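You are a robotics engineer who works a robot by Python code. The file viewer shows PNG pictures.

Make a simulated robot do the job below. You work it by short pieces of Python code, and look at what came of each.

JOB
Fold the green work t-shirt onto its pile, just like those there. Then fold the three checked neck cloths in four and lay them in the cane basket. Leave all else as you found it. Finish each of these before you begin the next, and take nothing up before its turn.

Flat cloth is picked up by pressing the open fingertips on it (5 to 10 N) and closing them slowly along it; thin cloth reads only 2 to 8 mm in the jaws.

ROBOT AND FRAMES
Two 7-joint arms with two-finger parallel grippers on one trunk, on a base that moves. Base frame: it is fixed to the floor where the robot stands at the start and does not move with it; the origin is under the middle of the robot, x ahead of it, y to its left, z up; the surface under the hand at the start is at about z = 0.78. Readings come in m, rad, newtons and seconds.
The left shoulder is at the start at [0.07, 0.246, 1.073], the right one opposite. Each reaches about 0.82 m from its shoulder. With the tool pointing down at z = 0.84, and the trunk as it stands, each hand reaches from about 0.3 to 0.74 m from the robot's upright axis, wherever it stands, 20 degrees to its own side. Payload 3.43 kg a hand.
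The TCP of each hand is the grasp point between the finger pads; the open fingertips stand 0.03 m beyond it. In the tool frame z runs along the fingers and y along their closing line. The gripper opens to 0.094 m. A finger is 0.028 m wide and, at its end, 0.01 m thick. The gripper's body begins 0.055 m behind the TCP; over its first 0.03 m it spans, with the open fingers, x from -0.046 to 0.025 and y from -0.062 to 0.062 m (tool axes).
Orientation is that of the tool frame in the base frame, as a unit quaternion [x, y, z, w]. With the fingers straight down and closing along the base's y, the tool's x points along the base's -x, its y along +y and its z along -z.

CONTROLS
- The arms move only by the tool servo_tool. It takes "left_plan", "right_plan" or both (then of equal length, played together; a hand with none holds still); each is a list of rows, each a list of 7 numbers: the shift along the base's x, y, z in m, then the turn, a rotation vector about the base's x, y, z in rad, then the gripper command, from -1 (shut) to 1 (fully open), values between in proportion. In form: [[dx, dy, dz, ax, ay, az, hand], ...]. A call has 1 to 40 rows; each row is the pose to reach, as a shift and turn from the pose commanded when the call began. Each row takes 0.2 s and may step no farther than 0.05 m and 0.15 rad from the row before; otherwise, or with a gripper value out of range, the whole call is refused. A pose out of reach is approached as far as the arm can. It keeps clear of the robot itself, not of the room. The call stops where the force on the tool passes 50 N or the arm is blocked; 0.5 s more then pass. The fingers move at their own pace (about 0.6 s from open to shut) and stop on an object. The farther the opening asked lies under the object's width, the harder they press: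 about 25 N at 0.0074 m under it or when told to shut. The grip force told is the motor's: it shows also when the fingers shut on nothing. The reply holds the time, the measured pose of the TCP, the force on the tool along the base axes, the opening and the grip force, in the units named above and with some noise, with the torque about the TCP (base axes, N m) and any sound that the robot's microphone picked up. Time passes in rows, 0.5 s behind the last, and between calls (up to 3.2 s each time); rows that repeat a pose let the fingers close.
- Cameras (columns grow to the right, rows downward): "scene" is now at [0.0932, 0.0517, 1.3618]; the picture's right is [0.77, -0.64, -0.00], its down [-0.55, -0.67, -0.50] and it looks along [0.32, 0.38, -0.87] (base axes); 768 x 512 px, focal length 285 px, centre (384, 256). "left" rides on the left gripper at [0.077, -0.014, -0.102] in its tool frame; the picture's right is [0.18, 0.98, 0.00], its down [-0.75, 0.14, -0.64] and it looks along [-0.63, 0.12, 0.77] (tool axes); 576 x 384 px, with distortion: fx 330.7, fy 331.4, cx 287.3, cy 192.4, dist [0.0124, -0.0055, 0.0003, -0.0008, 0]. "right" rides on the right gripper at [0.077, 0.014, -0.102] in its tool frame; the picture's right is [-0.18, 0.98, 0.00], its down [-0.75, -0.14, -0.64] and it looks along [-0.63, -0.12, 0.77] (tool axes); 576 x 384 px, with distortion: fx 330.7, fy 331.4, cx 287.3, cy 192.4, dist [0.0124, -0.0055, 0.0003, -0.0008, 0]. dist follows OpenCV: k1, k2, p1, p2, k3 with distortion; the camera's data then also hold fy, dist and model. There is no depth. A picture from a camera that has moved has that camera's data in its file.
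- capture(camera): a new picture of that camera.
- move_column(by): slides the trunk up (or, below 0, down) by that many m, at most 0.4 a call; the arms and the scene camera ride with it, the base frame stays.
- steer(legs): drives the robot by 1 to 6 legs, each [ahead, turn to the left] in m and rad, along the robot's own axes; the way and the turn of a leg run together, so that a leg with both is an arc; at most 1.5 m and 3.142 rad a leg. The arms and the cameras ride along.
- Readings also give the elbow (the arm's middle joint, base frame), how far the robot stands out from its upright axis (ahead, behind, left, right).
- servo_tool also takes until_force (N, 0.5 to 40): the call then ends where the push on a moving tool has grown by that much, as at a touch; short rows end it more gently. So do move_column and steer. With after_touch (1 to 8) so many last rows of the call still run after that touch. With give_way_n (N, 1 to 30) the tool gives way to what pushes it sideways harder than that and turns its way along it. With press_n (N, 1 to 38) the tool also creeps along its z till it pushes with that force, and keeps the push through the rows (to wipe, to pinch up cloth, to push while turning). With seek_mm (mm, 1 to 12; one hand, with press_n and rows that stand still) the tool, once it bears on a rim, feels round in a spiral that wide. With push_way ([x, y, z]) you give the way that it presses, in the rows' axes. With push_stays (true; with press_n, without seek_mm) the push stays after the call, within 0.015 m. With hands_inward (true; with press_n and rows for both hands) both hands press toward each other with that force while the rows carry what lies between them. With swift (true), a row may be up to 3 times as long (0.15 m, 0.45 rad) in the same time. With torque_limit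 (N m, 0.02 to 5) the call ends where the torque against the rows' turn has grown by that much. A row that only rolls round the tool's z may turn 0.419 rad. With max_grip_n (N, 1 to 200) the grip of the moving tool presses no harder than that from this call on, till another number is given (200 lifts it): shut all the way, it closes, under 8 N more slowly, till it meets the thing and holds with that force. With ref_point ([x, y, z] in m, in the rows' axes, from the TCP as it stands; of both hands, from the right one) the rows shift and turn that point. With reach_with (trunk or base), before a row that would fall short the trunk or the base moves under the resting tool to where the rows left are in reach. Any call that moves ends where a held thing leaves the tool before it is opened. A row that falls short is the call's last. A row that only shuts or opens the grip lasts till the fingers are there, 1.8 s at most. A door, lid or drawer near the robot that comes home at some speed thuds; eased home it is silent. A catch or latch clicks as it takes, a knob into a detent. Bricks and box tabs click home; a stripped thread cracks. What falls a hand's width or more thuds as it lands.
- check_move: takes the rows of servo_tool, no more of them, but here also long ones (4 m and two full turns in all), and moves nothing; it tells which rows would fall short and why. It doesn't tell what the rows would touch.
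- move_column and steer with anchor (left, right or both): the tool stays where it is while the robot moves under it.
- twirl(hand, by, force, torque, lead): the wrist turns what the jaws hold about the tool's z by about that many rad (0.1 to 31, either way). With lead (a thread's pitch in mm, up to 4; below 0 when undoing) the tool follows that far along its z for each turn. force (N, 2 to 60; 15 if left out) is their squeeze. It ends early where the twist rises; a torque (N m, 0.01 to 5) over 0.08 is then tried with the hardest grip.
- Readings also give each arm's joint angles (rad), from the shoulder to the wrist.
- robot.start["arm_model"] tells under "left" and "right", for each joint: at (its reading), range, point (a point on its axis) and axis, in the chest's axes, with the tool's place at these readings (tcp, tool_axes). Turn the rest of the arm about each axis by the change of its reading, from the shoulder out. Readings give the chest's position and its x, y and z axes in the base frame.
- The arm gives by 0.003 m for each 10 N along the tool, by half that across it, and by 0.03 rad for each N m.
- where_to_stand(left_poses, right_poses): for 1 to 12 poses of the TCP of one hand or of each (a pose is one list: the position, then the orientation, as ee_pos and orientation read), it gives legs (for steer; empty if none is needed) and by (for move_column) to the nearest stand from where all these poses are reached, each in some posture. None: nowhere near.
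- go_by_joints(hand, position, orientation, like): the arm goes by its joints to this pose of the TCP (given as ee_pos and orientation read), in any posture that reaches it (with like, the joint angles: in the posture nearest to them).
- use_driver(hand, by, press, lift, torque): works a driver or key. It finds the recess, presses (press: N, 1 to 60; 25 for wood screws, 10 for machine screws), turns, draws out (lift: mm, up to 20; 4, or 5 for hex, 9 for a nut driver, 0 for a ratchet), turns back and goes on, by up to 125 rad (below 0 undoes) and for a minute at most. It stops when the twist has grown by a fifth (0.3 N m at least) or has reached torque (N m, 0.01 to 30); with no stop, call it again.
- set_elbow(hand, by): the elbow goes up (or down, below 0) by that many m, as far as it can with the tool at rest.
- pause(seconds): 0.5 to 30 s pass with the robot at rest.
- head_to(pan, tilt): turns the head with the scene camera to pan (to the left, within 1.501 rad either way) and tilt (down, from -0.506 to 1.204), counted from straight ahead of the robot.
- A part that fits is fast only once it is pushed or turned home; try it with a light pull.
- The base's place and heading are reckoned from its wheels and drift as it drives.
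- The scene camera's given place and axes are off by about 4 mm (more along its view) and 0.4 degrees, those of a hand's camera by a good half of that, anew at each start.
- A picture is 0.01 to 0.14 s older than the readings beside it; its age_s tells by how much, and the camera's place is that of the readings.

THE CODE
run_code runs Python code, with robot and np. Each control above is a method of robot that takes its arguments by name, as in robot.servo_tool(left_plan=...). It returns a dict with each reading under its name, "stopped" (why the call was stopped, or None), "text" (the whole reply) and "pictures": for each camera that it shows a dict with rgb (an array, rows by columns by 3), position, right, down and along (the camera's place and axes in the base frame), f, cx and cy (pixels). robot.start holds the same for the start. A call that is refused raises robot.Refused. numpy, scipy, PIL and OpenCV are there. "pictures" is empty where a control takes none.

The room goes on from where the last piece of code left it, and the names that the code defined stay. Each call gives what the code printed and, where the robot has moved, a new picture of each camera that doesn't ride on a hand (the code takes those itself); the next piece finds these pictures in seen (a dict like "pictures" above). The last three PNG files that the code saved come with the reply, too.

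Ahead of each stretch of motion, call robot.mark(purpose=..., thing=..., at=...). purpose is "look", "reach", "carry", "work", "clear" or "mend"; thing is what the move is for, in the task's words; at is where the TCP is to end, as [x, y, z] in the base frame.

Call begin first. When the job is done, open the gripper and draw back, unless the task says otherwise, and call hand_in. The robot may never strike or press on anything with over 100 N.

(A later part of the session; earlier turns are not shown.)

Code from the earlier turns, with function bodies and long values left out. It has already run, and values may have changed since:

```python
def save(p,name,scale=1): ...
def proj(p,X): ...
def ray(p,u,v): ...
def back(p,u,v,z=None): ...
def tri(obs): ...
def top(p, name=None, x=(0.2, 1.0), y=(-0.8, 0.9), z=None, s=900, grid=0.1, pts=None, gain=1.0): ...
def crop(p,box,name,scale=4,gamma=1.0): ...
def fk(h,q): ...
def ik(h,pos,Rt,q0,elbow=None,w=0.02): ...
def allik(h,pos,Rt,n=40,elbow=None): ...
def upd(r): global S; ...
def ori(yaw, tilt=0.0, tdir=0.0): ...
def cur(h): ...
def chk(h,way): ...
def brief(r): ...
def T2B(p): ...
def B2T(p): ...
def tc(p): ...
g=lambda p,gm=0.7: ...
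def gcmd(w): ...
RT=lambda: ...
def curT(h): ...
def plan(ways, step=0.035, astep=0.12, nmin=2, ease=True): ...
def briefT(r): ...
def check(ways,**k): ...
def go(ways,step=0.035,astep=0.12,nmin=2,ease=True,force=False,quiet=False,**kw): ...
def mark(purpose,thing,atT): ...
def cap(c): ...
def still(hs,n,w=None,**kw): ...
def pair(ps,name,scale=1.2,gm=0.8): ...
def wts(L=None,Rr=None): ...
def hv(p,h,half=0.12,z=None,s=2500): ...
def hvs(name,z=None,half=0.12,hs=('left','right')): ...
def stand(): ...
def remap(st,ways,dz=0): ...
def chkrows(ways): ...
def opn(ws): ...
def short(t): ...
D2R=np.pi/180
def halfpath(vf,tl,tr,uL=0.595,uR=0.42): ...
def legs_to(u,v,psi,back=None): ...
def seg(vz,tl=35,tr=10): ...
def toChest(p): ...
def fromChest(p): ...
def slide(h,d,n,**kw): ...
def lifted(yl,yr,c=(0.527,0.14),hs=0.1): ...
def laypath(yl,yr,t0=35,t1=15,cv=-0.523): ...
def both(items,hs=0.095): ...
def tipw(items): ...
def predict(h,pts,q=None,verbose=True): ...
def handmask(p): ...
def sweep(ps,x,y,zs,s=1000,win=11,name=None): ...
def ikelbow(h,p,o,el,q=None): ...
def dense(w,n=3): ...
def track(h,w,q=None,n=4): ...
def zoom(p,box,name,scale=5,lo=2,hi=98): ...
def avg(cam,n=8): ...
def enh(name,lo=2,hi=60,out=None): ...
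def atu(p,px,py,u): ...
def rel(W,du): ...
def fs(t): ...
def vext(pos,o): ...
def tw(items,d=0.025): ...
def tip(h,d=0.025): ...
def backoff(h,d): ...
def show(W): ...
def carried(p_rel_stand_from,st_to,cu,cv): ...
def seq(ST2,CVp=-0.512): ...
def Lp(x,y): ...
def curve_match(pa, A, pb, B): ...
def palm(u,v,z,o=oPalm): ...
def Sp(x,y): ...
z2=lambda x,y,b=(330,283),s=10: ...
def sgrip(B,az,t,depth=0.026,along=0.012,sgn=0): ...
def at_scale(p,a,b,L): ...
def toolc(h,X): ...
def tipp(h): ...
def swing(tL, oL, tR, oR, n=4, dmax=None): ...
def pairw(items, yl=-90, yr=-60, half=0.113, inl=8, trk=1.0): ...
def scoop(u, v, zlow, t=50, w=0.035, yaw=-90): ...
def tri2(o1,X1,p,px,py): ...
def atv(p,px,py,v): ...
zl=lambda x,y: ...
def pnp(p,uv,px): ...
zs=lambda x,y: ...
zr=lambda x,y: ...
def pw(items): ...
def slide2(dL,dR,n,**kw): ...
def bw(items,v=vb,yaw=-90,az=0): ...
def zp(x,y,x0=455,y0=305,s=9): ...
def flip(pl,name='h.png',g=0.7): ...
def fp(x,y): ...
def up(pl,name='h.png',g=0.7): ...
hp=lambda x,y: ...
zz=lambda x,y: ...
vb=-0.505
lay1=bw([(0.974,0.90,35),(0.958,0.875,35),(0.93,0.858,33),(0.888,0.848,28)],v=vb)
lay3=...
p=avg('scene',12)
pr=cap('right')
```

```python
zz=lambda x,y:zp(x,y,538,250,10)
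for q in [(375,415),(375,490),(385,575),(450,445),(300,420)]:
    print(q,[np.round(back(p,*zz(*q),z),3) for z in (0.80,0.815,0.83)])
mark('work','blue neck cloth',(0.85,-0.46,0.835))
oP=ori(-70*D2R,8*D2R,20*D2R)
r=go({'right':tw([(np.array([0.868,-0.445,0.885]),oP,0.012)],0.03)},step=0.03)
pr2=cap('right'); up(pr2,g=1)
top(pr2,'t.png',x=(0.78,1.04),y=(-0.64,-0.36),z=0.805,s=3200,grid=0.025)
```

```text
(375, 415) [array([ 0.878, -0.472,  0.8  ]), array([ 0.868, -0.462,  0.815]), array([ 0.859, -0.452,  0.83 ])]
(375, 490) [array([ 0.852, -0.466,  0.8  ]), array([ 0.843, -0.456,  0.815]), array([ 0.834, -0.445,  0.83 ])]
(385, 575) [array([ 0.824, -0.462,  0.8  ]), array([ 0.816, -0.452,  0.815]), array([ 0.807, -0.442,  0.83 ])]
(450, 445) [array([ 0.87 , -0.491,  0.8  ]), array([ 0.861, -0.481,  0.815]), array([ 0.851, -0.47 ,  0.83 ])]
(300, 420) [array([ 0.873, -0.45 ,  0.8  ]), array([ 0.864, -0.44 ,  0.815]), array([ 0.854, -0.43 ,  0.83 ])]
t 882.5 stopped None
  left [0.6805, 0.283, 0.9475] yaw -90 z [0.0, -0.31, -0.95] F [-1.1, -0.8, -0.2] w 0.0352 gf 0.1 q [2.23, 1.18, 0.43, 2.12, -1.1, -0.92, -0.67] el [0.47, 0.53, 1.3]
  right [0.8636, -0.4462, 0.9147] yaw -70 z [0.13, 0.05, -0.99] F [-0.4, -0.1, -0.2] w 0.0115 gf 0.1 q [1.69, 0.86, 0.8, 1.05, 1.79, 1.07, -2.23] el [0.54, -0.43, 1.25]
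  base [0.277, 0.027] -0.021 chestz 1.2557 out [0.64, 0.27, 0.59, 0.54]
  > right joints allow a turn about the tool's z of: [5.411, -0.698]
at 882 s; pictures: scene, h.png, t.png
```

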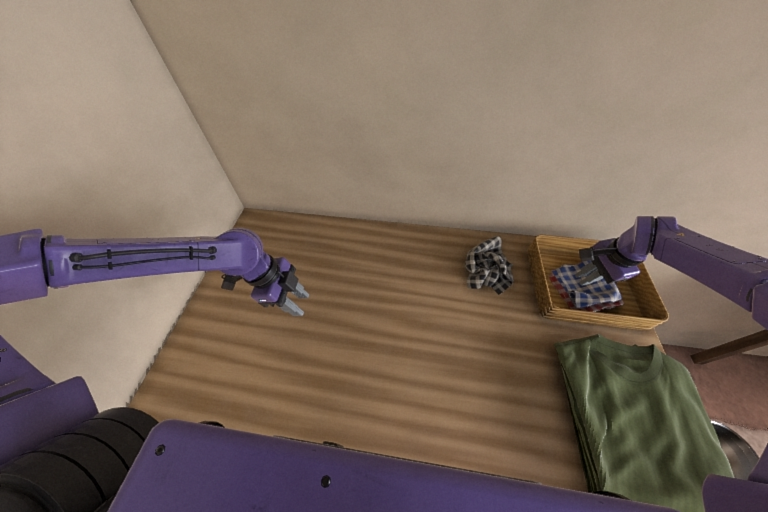

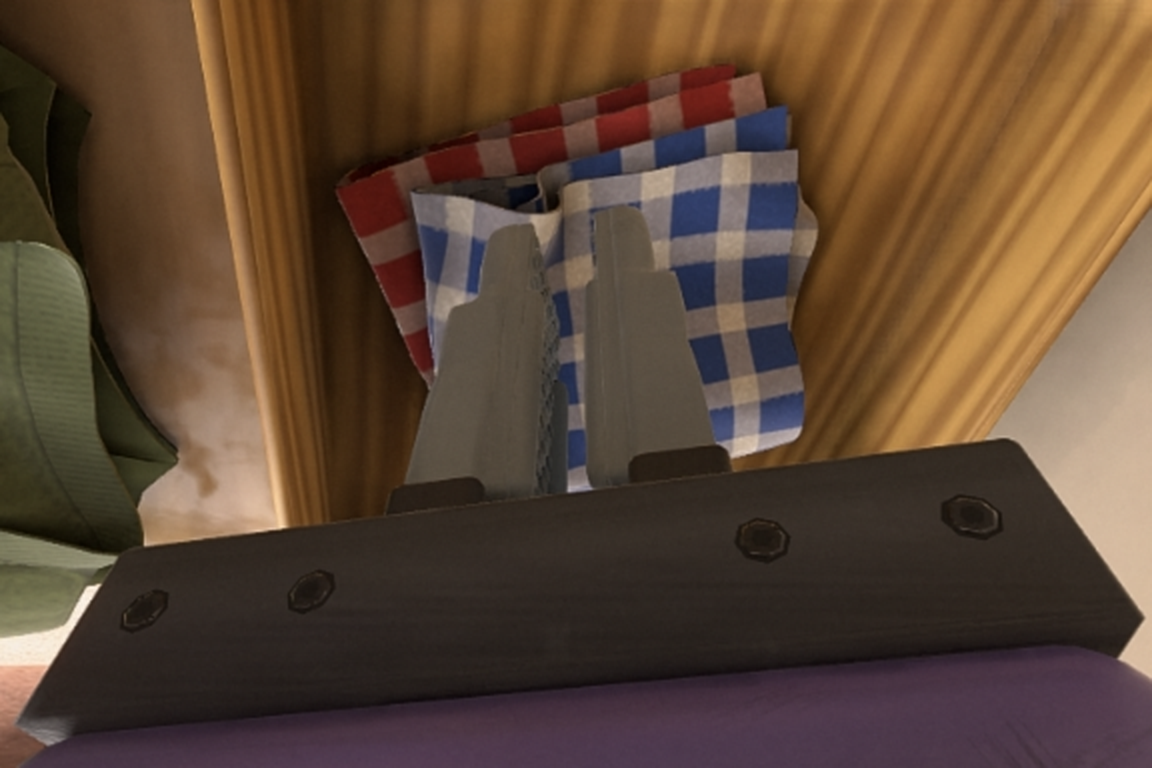

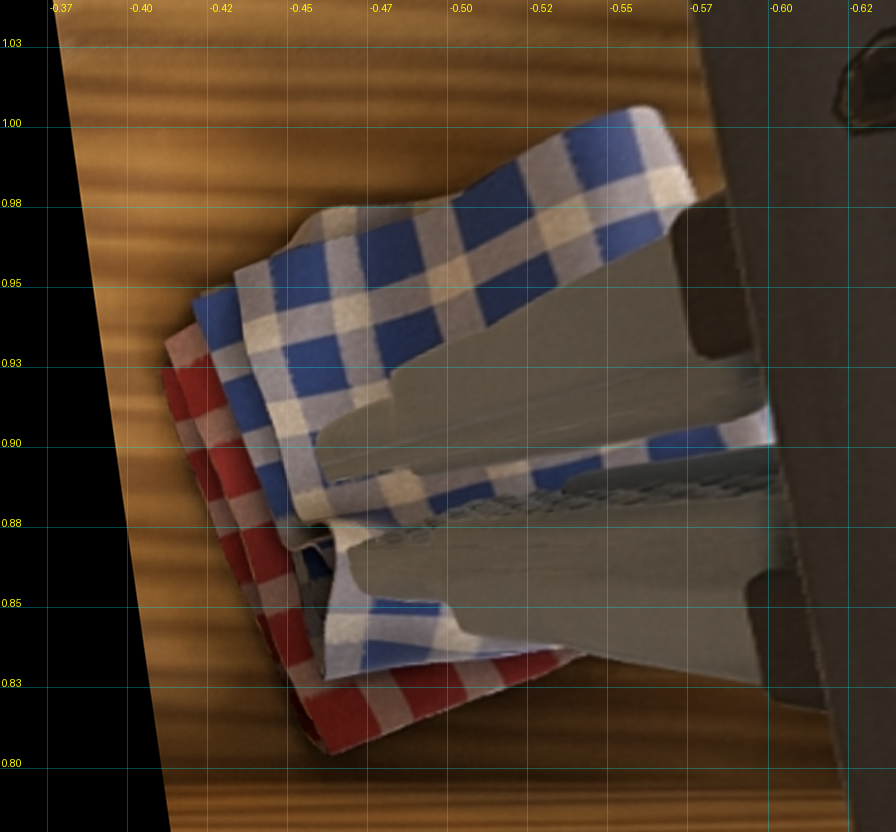

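```python
oP=ori(-75*D2R,5*D2R,15*D2R)
W={'right':tw([(np.array([0.903,-0.457,0.84]),oP,0.004),(np.array([0.901,-0.458,0.806]),oP,0.004),(np.array([0.885,-0.462,0.803]),oP,0.004),(np.array([0.835,-0.475,0.802]),oP,0.004)],0.03)}
print(check(W,step=0.01))
r=go(W,step=0.01)
p=avg('scene',6); zoom(p,(538,250,638,320),'z0.png',10)
r=go({'right':tw([(np.array([0.835,-0.475,0.84]),oP,0.004),(np.array([0.85,-0.42,0.905]),oP,0.03)],0.03)},step=0.02)
pr2=cap('right'); up(pr2,g=1)
p=avg('scene',10); zoom(p,(538,250,638,320),'z.png',10)
```

```text
19 rows: right hand would fall short: row 9, 10, 11, 12 (row 9: the arm is stretched; short by 0.012 m and 0.0 rad; another posture of the arm reaches the last pose; with reach_with the robot looks for a place from which the rows are in reach)
Traceback (most recent call last):
  File "code311", line 4, in <module>
    r=go(W,step=0.01)
  File "code11", line 65, in go
    if 'every row is in reach' not in t: raise RuntimeError(t)
                                         ^^^^^^^^^^^^^^^^^^^^^
RuntimeError: 19 rows: right hand would fall short: row 9, 10, 11, 12 (row 9: the arm is stretched; short by 0.012 m and 0.0 rad; another posture of the arm reaches the last pose; with reach_with the robot looks for a place from which the rows are in reach)
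at 882 s; pictures: scene
```

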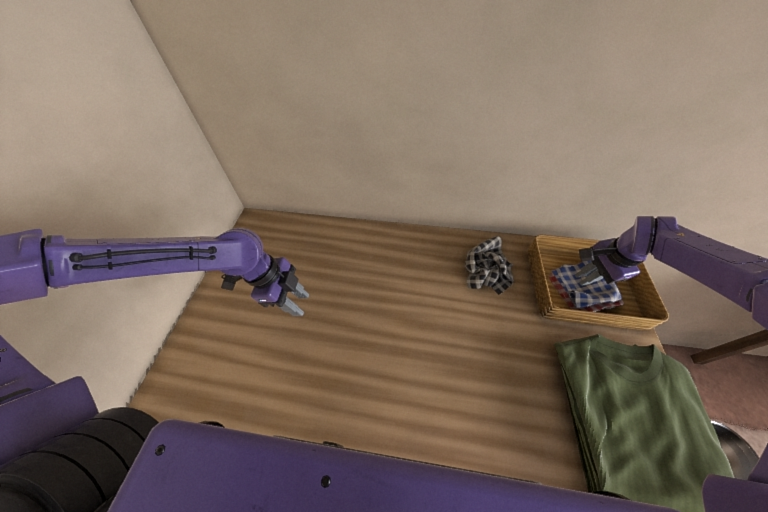

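```python
oa=ori(-75*D2R,17*D2R,5*D2R); ob=ori(-75*D2R,8*D2R,5*D2R)
W={'right':tw([(np.array([0.900,-0.457,0.84]),oa,0.004),(np.array([0.899,-0.458,0.808]),oa,0.004),(np.array([0.885,-0.462,0.805]),oa,0.004),(np.array([0.838,-0.474,0.803]),ob,0.004)],0.03)}
print(check(W,step=0.01))
r=go(W,step=0.01)
p=avg('scene',6); zoom(p,(538,250,638,320),'z0.png',10)
r=go({'right':tw([(np.array([0.838,-0.474,0.84]),ob,0.004),(np.array([0.85,-0.42,0.905]),ob,0.03)],0.03)},step=0.02)
pr2=cap('right'); up(pr2,g=1)
p=avg('scene',10); zoom(p,(538,250,638,320),'z.png',10)
```

```text
17 rows: every row is in reach
t 886.7 stopped None
  left [0.6806, 0.2831, 0.9474] yaw -90 z [0.0, -0.31, -0.95] F [-1.0, -0.9, -0.1] w 0.0352 gf 0.0 q [2.23, 1.18, 0.43, 2.12, -1.1, -0.92, -0.67] el [0.47, 0.53, 1.3]
  right [0.8343, -0.4751, 0.8335] yaw -75 z [0.14, 0.01, -0.99] F [0.6, 0.4, -0.3] w 0.0044 gf 0.0 q [1.48, 0.87, 0.85, 0.95, 1.84, 0.9, -2.17] el [0.54, -0.43, 1.21]
  base [0.277, 0.027] -0.021 chestz 1.2557 out [0.61, 0.27, 0.59, 0.55]
  > right joints allow a turn about the tool's z of: [5.411, -0.698]
t 888.9 stopped None
  left [0.6806, 0.2831, 0.9474] yaw -90 z [0.0, -0.31, -0.95] F [-1.2, -0.8, -0.4] w 0.0352 gf 0.0 q [2.23, 1.18, 0.43, 2.12, -1.1, -0.92, -0.67] el [0.47, 0.53, 1.3]
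  right [0.8457, -0.4207, 0.9342] yaw -75 z [0.14, 0.01, -0.99] F [0.5, 0.4, -0.4] w 0.0289 gf 0.1 q [1.86, 0.92, 0.7, 1.29, 1.67, 1.03, -1.94] el [0.53, -0.44, 1.28]
  base [0.277, 0.027] -0.021 chestz 1.2553 out [0.62, 0.27, 0.59, 0.54]
  > right joints allow a turn about the tool's z of: [5.061, -1.047]
at 889 s; pictures: scene, z0.png, h.png, z.png
```

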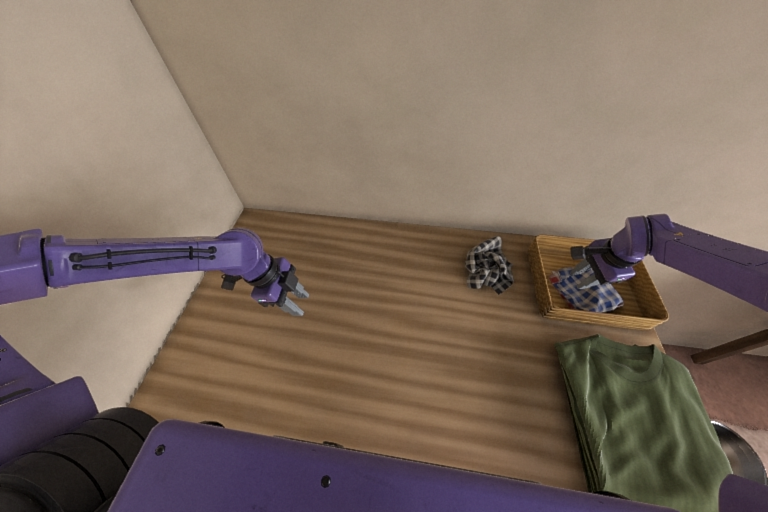

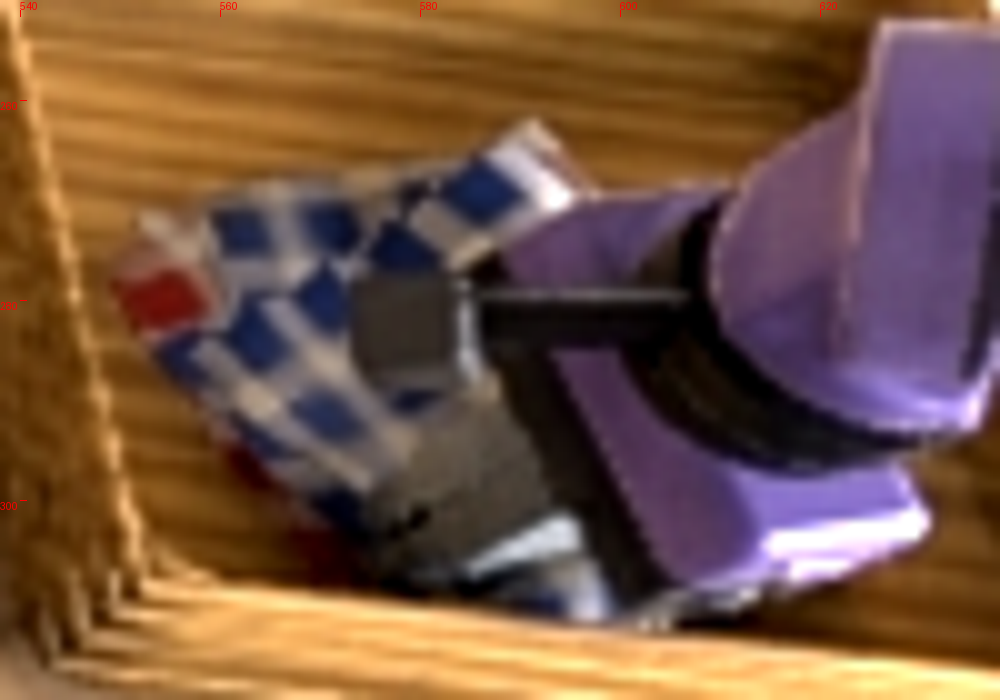

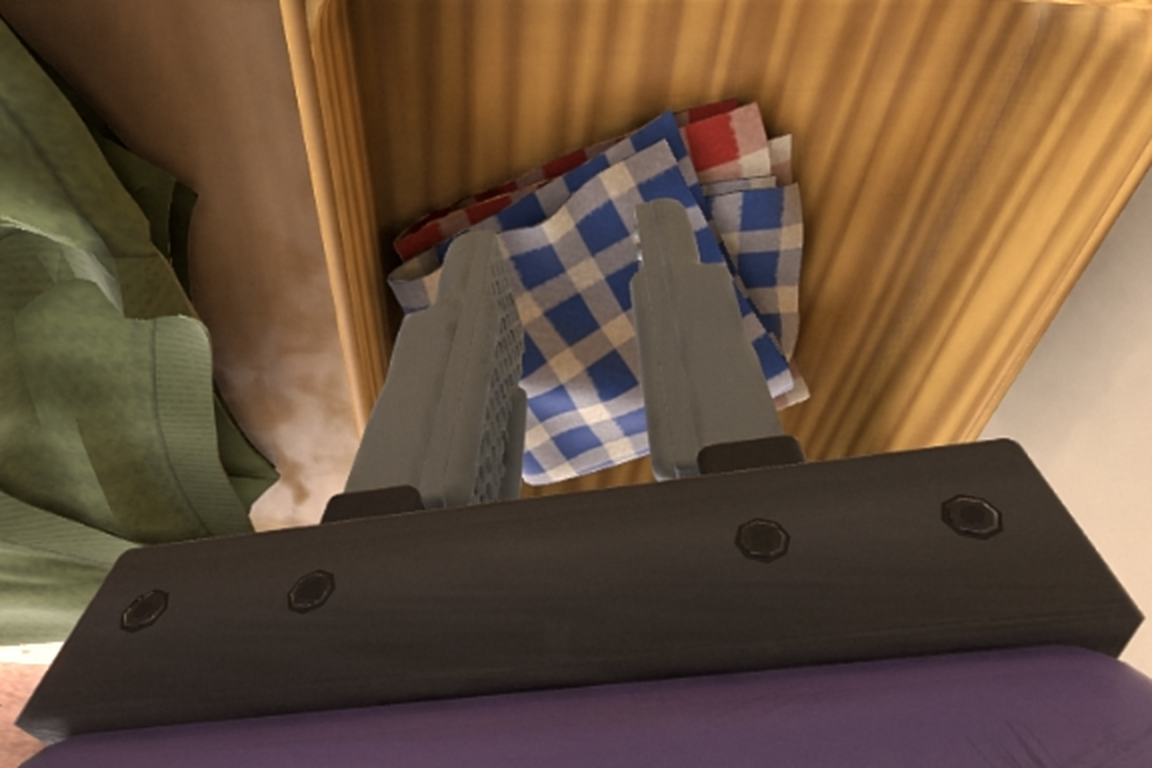

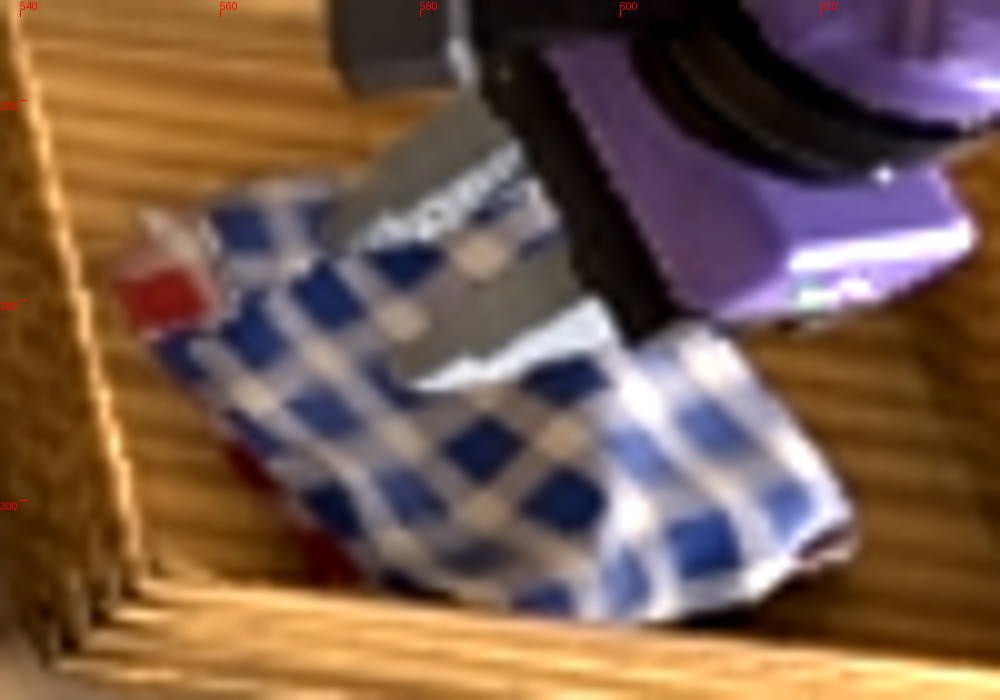

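```python
pr2=avg('right',4)
top(pr2,'t.png',x=(0.76,1.04),y=(-0.66,-0.36),z=0.80,s=3200,grid=0.025)
crop(pr2,(170,30,430,260),'c.png',4,0.8)
top(avg('scene',16),'t2.png',x=(0.76,1.04),y=(-0.66,-0.36),z=0.80,s=3200,grid=0.025)
```

```text
at 889 s; pictures: t.png, c.png, t2.png
```

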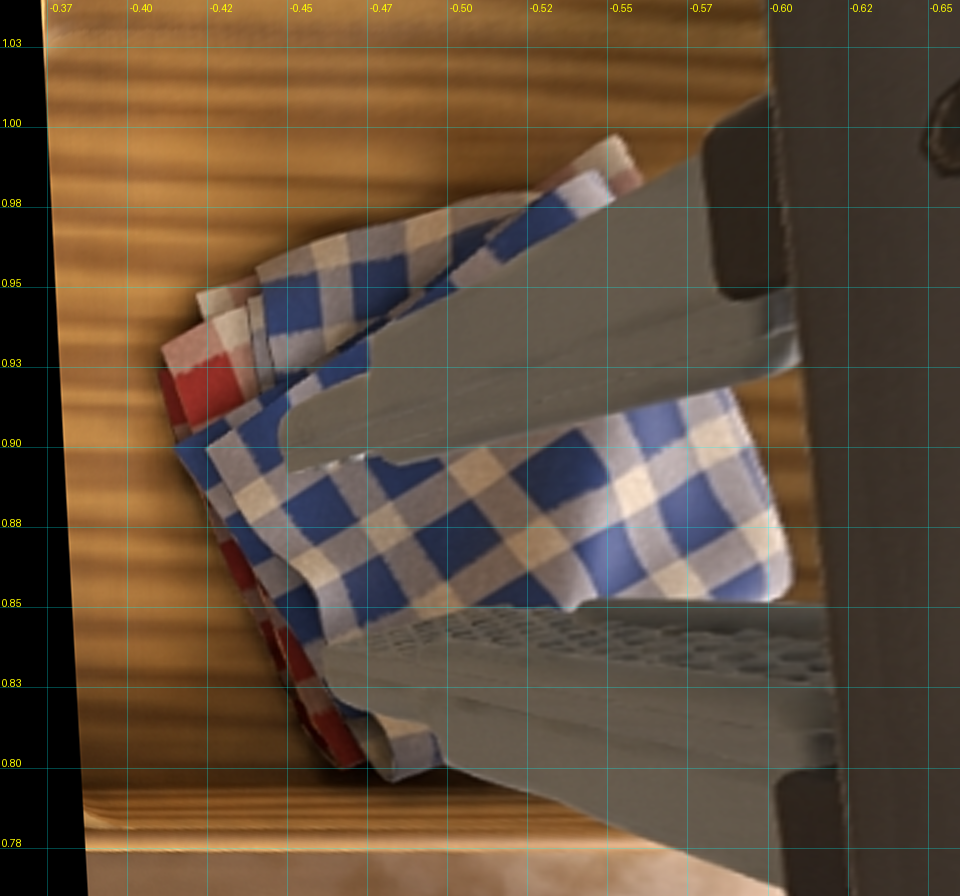

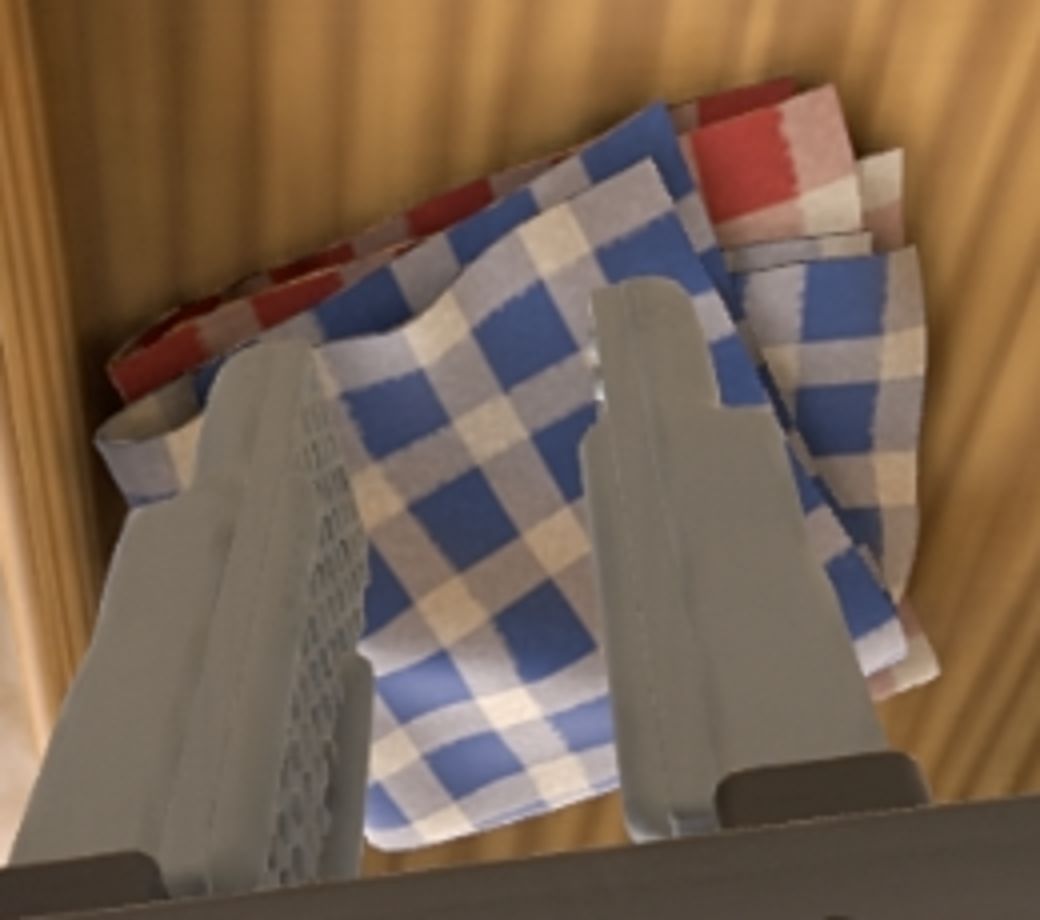

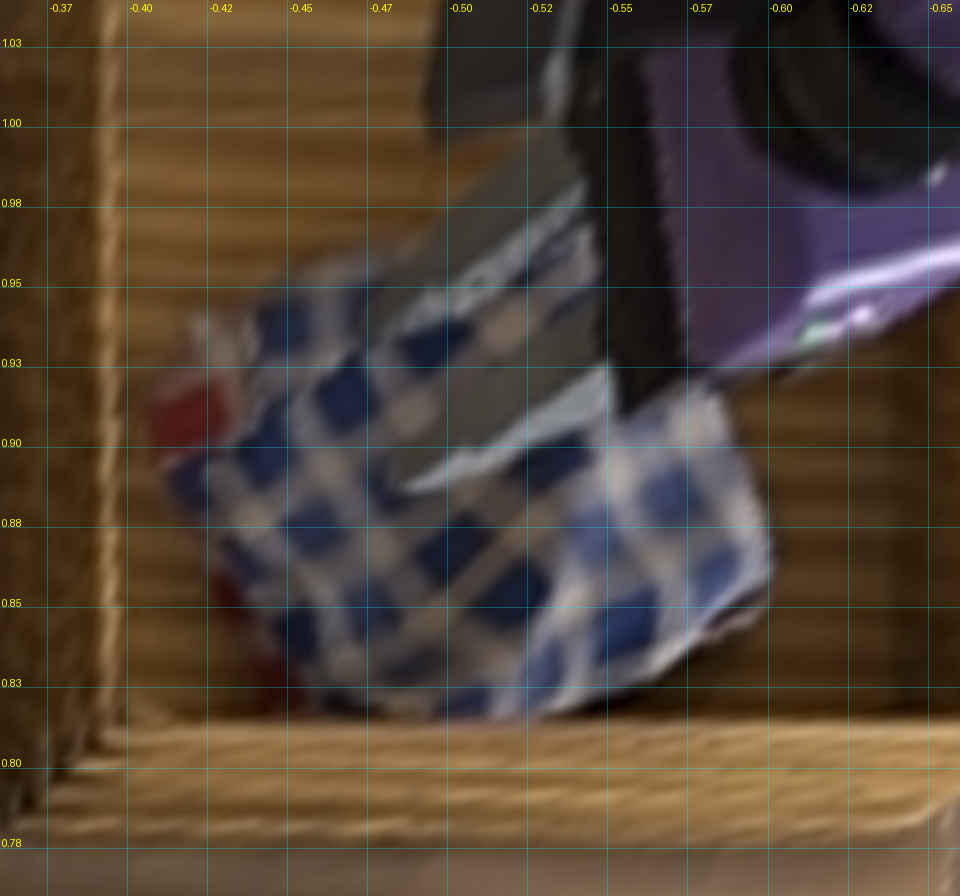

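```python
mark('mend','blue neck cloth',(0.916,-0.479,0.834))
o0=ori(-72*D2R,18*D2R,0); o1=ori(-78*D2R,21*D2R,0)
W={'right':tw([(np.array([0.888,-0.466,0.845]),o0,0.004),(np.array([0.889,-0.468,0.805]),o0,0.004)],0.03)}
W2={'right':tw([(np.array([0.909,-0.473,0.8052]),o1,0.004)],0.03)}
print(check({'right':W['right']+W2['right']+tw([(np.array([0.93,-0.479,0.806]),ori(-85*D2R,25*D2R,0),0.004)],0.03)},step=0.012))
r=go(W,step=0.014)
pa=cap('right'); up(pa,'h0.png',g=0.9)
r=go(W2,step=0.005)
pb=cap('right'); up(pb,'h.png',g=0.9)
top(pb,'t.png',x=(0.76,1.04),y=(-0.66,-0.36),z=0.80,s=3200,grid=0.025)
```

```text
16 rows: every row is in reach
t 891.8 stopped None
  left [0.6805, 0.283, 0.9474] yaw -90 z [0.0, -0.31, -0.95] F [-1.0, -0.9, -0.2] w 0.0352 gf 0.1 q [2.23, 1.18, 0.43, 2.12, -1.1, -0.92, -0.67] el [0.47, 0.53, 1.3]
  right [0.8797, -0.4676, 0.8338] yaw -73 z [0.3, 0.01, -0.95] F [-0.2, 1.1, -0.2] w 0.0037 gf 0.1 q [1.41, 0.81, 0.92, 0.87, 1.91, 0.72, -2.19] el [0.55, -0.42, 1.2]
  base [0.277, 0.027] -0.021 chestz 1.2553 out [0.65, 0.27, 0.59, 0.54]
  > right joints allow a turn about the tool's z of: [5.411, -0.698]
t 893.8 stopped None
  left [0.6806, 0.2831, 0.9473] yaw -90 z [0.0, -0.31, -0.95] F [-1.0, -0.7, -0.1] w 0.0352 gf 0.0 q [2.23, 1.18, 0.43, 2.12, -1.1, -0.92, -0.67] el [0.47, 0.53, 1.3]
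  right [0.8985, -0.4722, 0.8332] yaw -79 z [0.36, -0.0, -0.93] F [0.7, 0.6, -0.9] w 0.0037 gf 0.1 q [1.36, 0.78, 0.97, 0.77, 1.96, 0.68, -2.15] el [0.55, -0.41, 1.19]
  base [0.277, 0.027] -0.021 chestz 1.2553 out [0.66, 0.27, 0.59, 0.54]
  > right joints allow a turn about the tool's z of: [5.411, -0.873]
at 894 s; pictures: scene, h0.png, h.png, t.png
```

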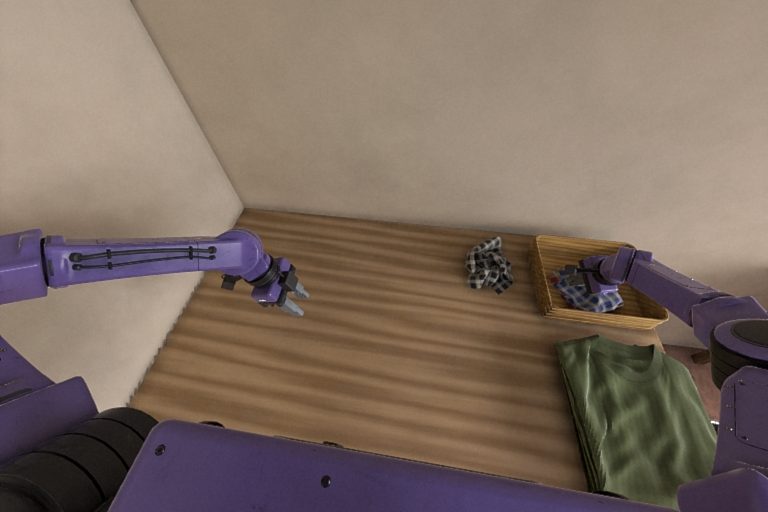

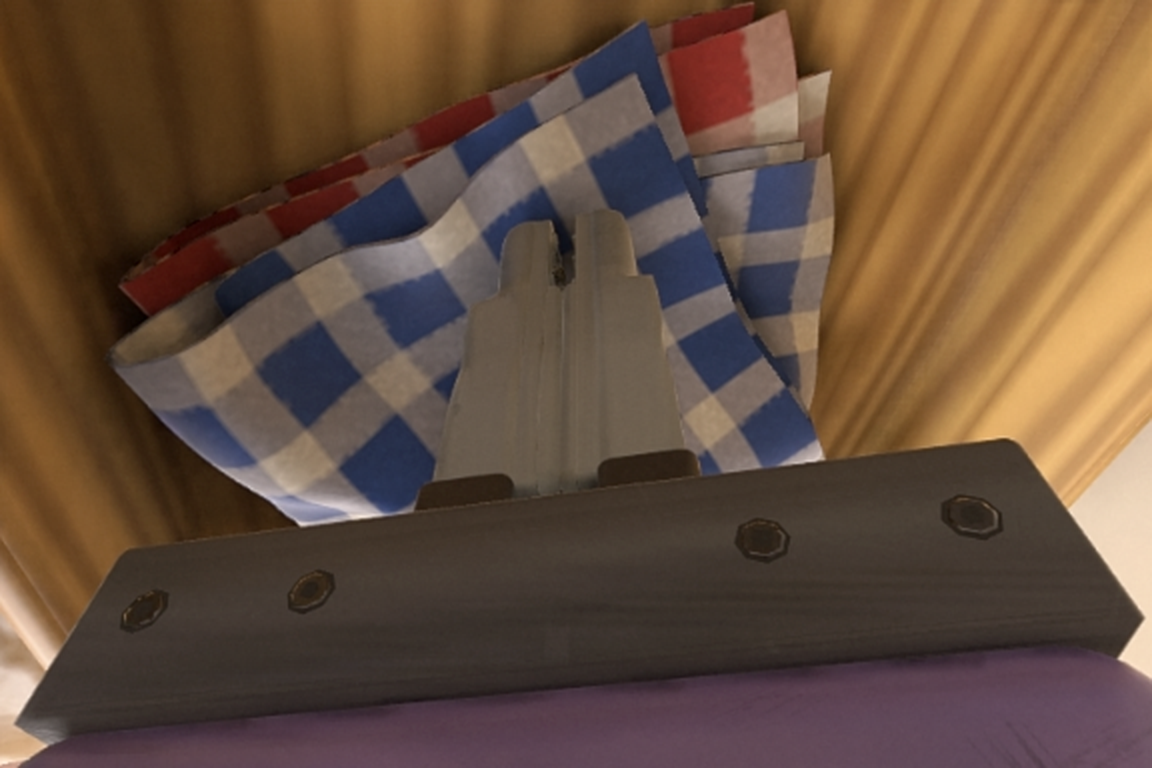

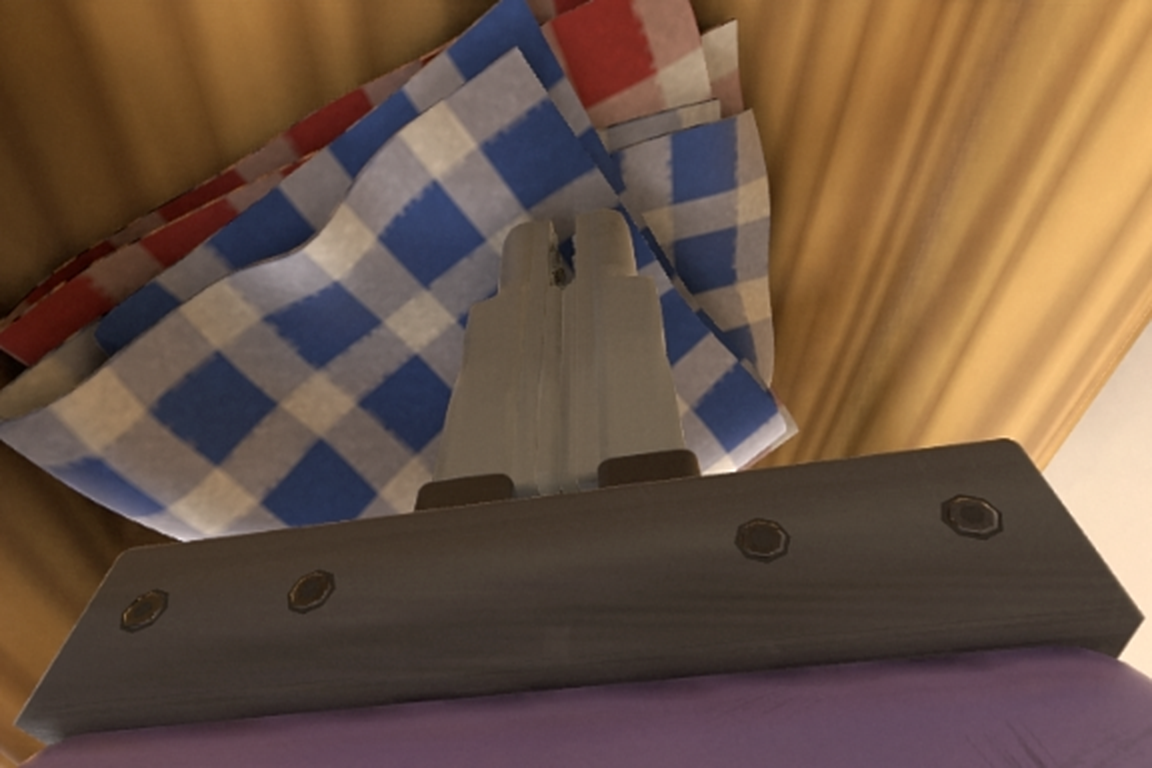

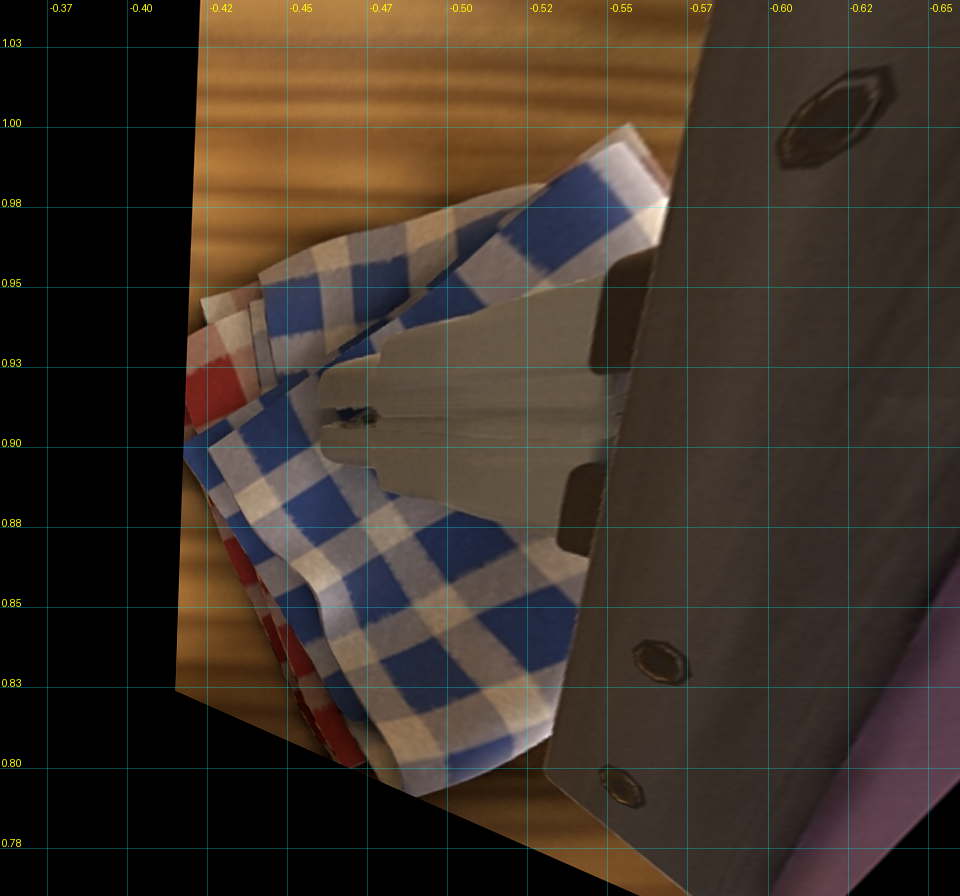

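```python
F={'top corner':((665,139),(637,73),(518,46)),
'2nd corner':((672,112),(645,20),None),
'cream1':((618,180),(558,147),(440,143)),
'cream2':((557,227),(448,237),(338,243)),
'cream3':(None,(327,292),(217,318)),
'cream4':(None,(218,370),(103,400)),
'cream in':(None,(397,378),(305,406)),
'cream in2':(None,(297,463),(197,516)),
'loop':((387,278),(110,355),None),
'lower corner':((798,183),(831,153),(752,108)),
'lower2':((775,177),(804,143),(719,99)),
'red low':((791,135),(831,70),(737,18)),
'right cream':(None,(707,420),(683,434))}
for k,v in F.items():
    ob=[(P,*hp(*q)) for P,q in zip((pr2,pa,pb),v) if q]
    X,e_=tri(ob); print(k,X.round(4),np.round(e_,4))
print(tipp('right'))
```

```text
top corner [ 0.901 -0.426  0.795] [0. 0. 0.]
2nd corner [ 0.903 -0.417  0.79 ] [0. 0.]
cream1 [ 0.883 -0.439  0.803] [0.    0.001 0.001]
cream2 [ 0.861 -0.457  0.803] [0. 0. 0.]
cream3 [ 0.836 -0.469  0.803] [0. 0.]
cream4 [ 0.816 -0.476  0.815] [0.002 0.002]
cream in [ 0.848 -0.483  0.817] [0. 0.]
cream in2 [ 0.828 -0.487  0.835] [0.001 0.001]
loop [ 0.797 -0.475  0.811] [0. 0.]
lower corner [ 0.963 -0.445  0.789] [0. 0. 0.]
lower2 [ 0.949 -0.44   0.793] [0. 0. 0.]
red low [ 0.953 -0.425  0.79 ] [0. 0. 0.]
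right cream [ 0.928 -0.504  0.826] [0.005 0.005]
[ 0.909 -0.472  0.805]
at 894 s; pictures: none, as the robot has not moved
```

```python
o1=ori(-78*D2R,23*D2R,0)
W={'right':tw([(np.array([0.905,-0.473,0.8012]),o1,0.004),(np.array([0.918,-0.476,0.8012]),ori(-81*D2R,24*D2R,0),0.004)],0.03)}
print(check({'right':W['right']+tw([(np.array([0.944,-0.484,0.802]),ori(-89*D2R,29*D2R,0),0.004)],0.03)},step=0.012))
r=go(W,step=0.004)
pb=cap('right'); up(pb,'h.png',g=0.9)
top(pb,'t.png',x=(0.76,1.04),y=(-0.66,-0.36),z=0.80,s=3200,grid=0.025)
```

```text
6 rows: every row is in reach
t 896.4 stopped None
  left [0.6804, 0.2831, 0.9474] yaw -90 z [0.0, -0.31, -0.95] F [-0.7, -0.6, -0.1] w 0.0352 gf 0.0 q [2.23, 1.18, 0.43, 2.12, -1.1, -0.92, -0.67] el [0.47, 0.53, 1.3]
  right [0.9055, -0.4768, 0.8283] yaw -82 z [0.4, -0.0, -0.92] F [0.4, 0.6, -0.6] w 0.0037 gf 0.1 q [1.31, 0.76, 1.02, 0.71, 2.0, 0.65, -2.14] el [0.55, -0.4, 1.18]
  base [0.277, 0.027] -0.021 chestz 1.2553 out [0.66, 0.27, 0.59, 0.55]
  > right joints allow a turn about the tool's z of: [5.411, -0.873]
at 896 s; pictures: scene, h.png, t.png
```

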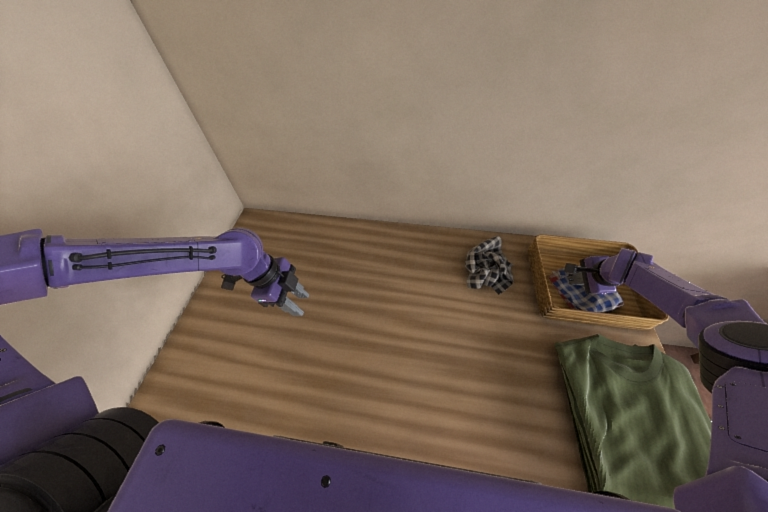

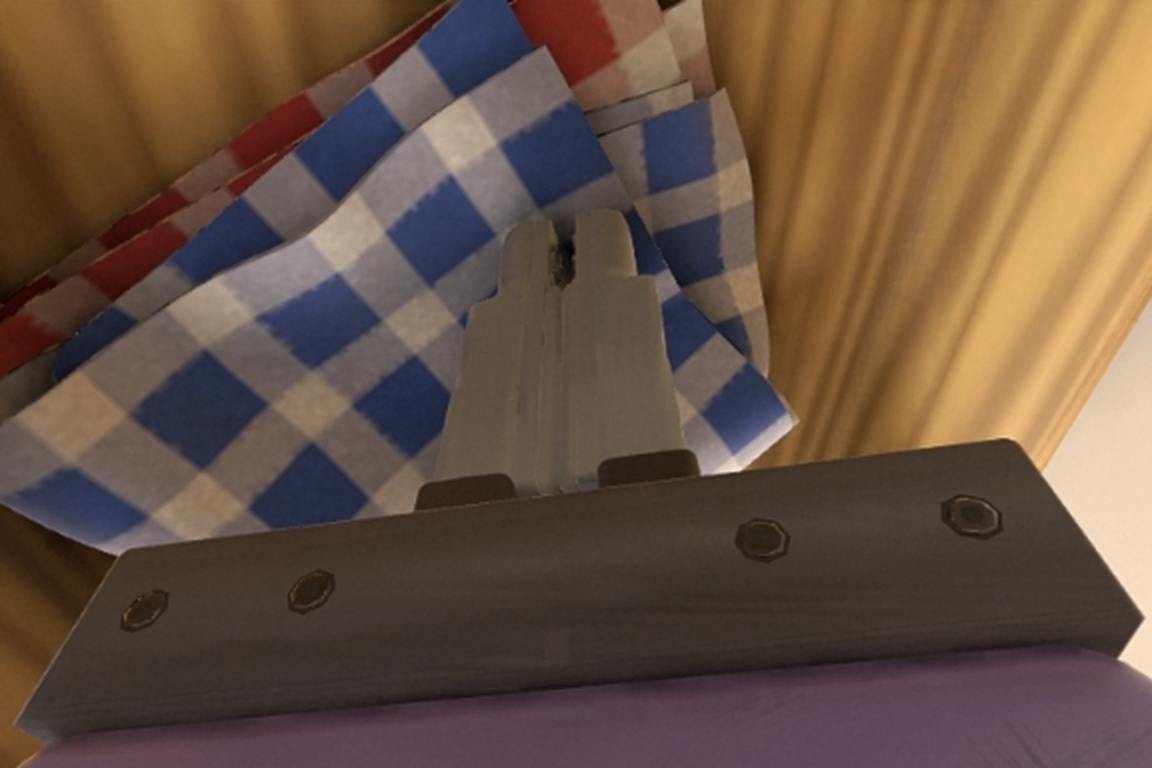

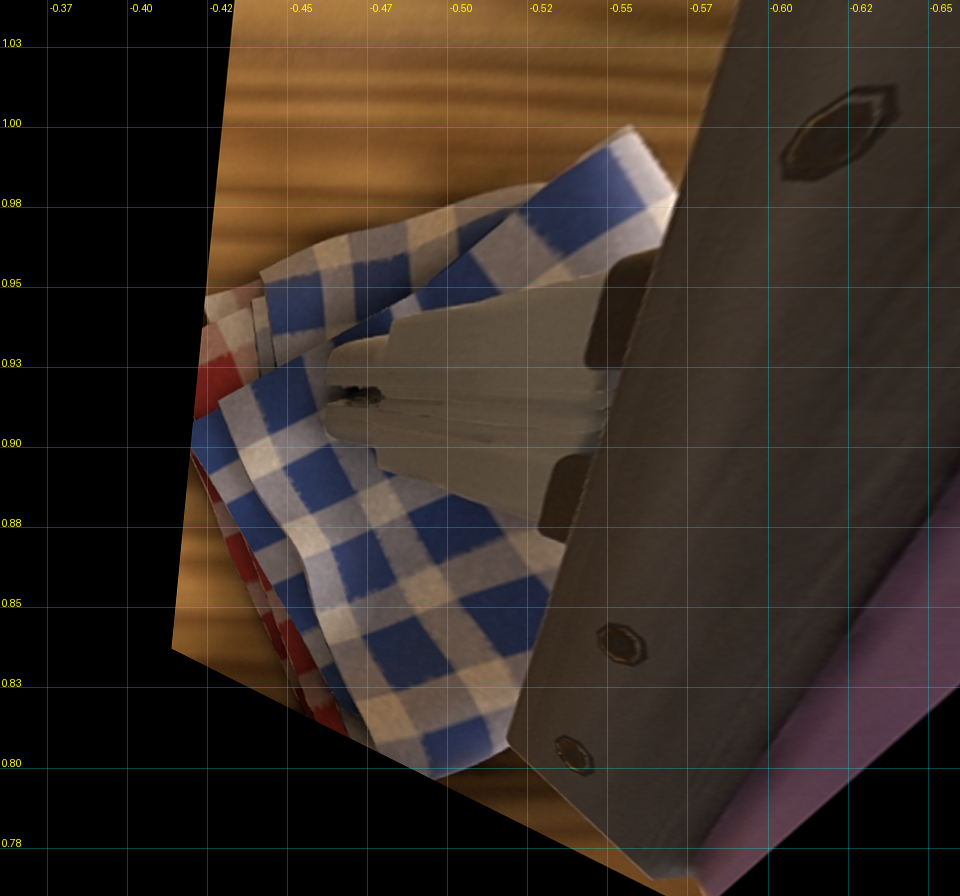

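```python
W={'right':tw([(np.array([0.922,-0.477,0.8002]),ori(-82*D2R,25*D2R,0),0.004),(np.array([0.938,-0.481,0.8002]),ori(-86*D2R,28*D2R,0),0.004)],0.03)}
print(check({'right':W['right']+tw([(np.array([0.954,-0.486,0.801]),ori(-90*D2R,32*D2R,0),0.004)],0.03)},step=0.012))
r=go(W,step=0.005)
pb=cap('right'); up(pb,'h.png',g=0.9)
top(pb,'t.png',x=(0.76,1.04),y=(-0.66,-0.36),z=0.797,s=3200,grid=0.025)
```

```text
5 rows: every row is in reach
t 898.0 stopped None
  left [0.6805, 0.2831, 0.9474] yaw -90 z [0.0, -0.31, -0.95] F [-1.0, -0.7, 0.0] w 0.0352 gf 0.0 q [2.23, 1.18, 0.43, 2.12, -1.1, -0.92, -0.67] el [0.47, 0.53, 1.3]
  right [0.9243, -0.4809, 0.8275] yaw -87 z [0.47, 0.01, -0.88] F [-0.1, 0.9, -0.6] w 0.0037 gf 0.2 q [1.23, 0.7, 1.12, 0.57, 2.09, 0.62, -2.18] el [0.56, -0.39, 1.16]
  base [0.277, 0.027] -0.021 chestz 1.2553 out [0.68, 0.27, 0.59, 0.56]
  > right joints allow a turn about the tool's z of: [5.411, -0.873]
at 898 s; pictures: scene, h.png, t.png
```

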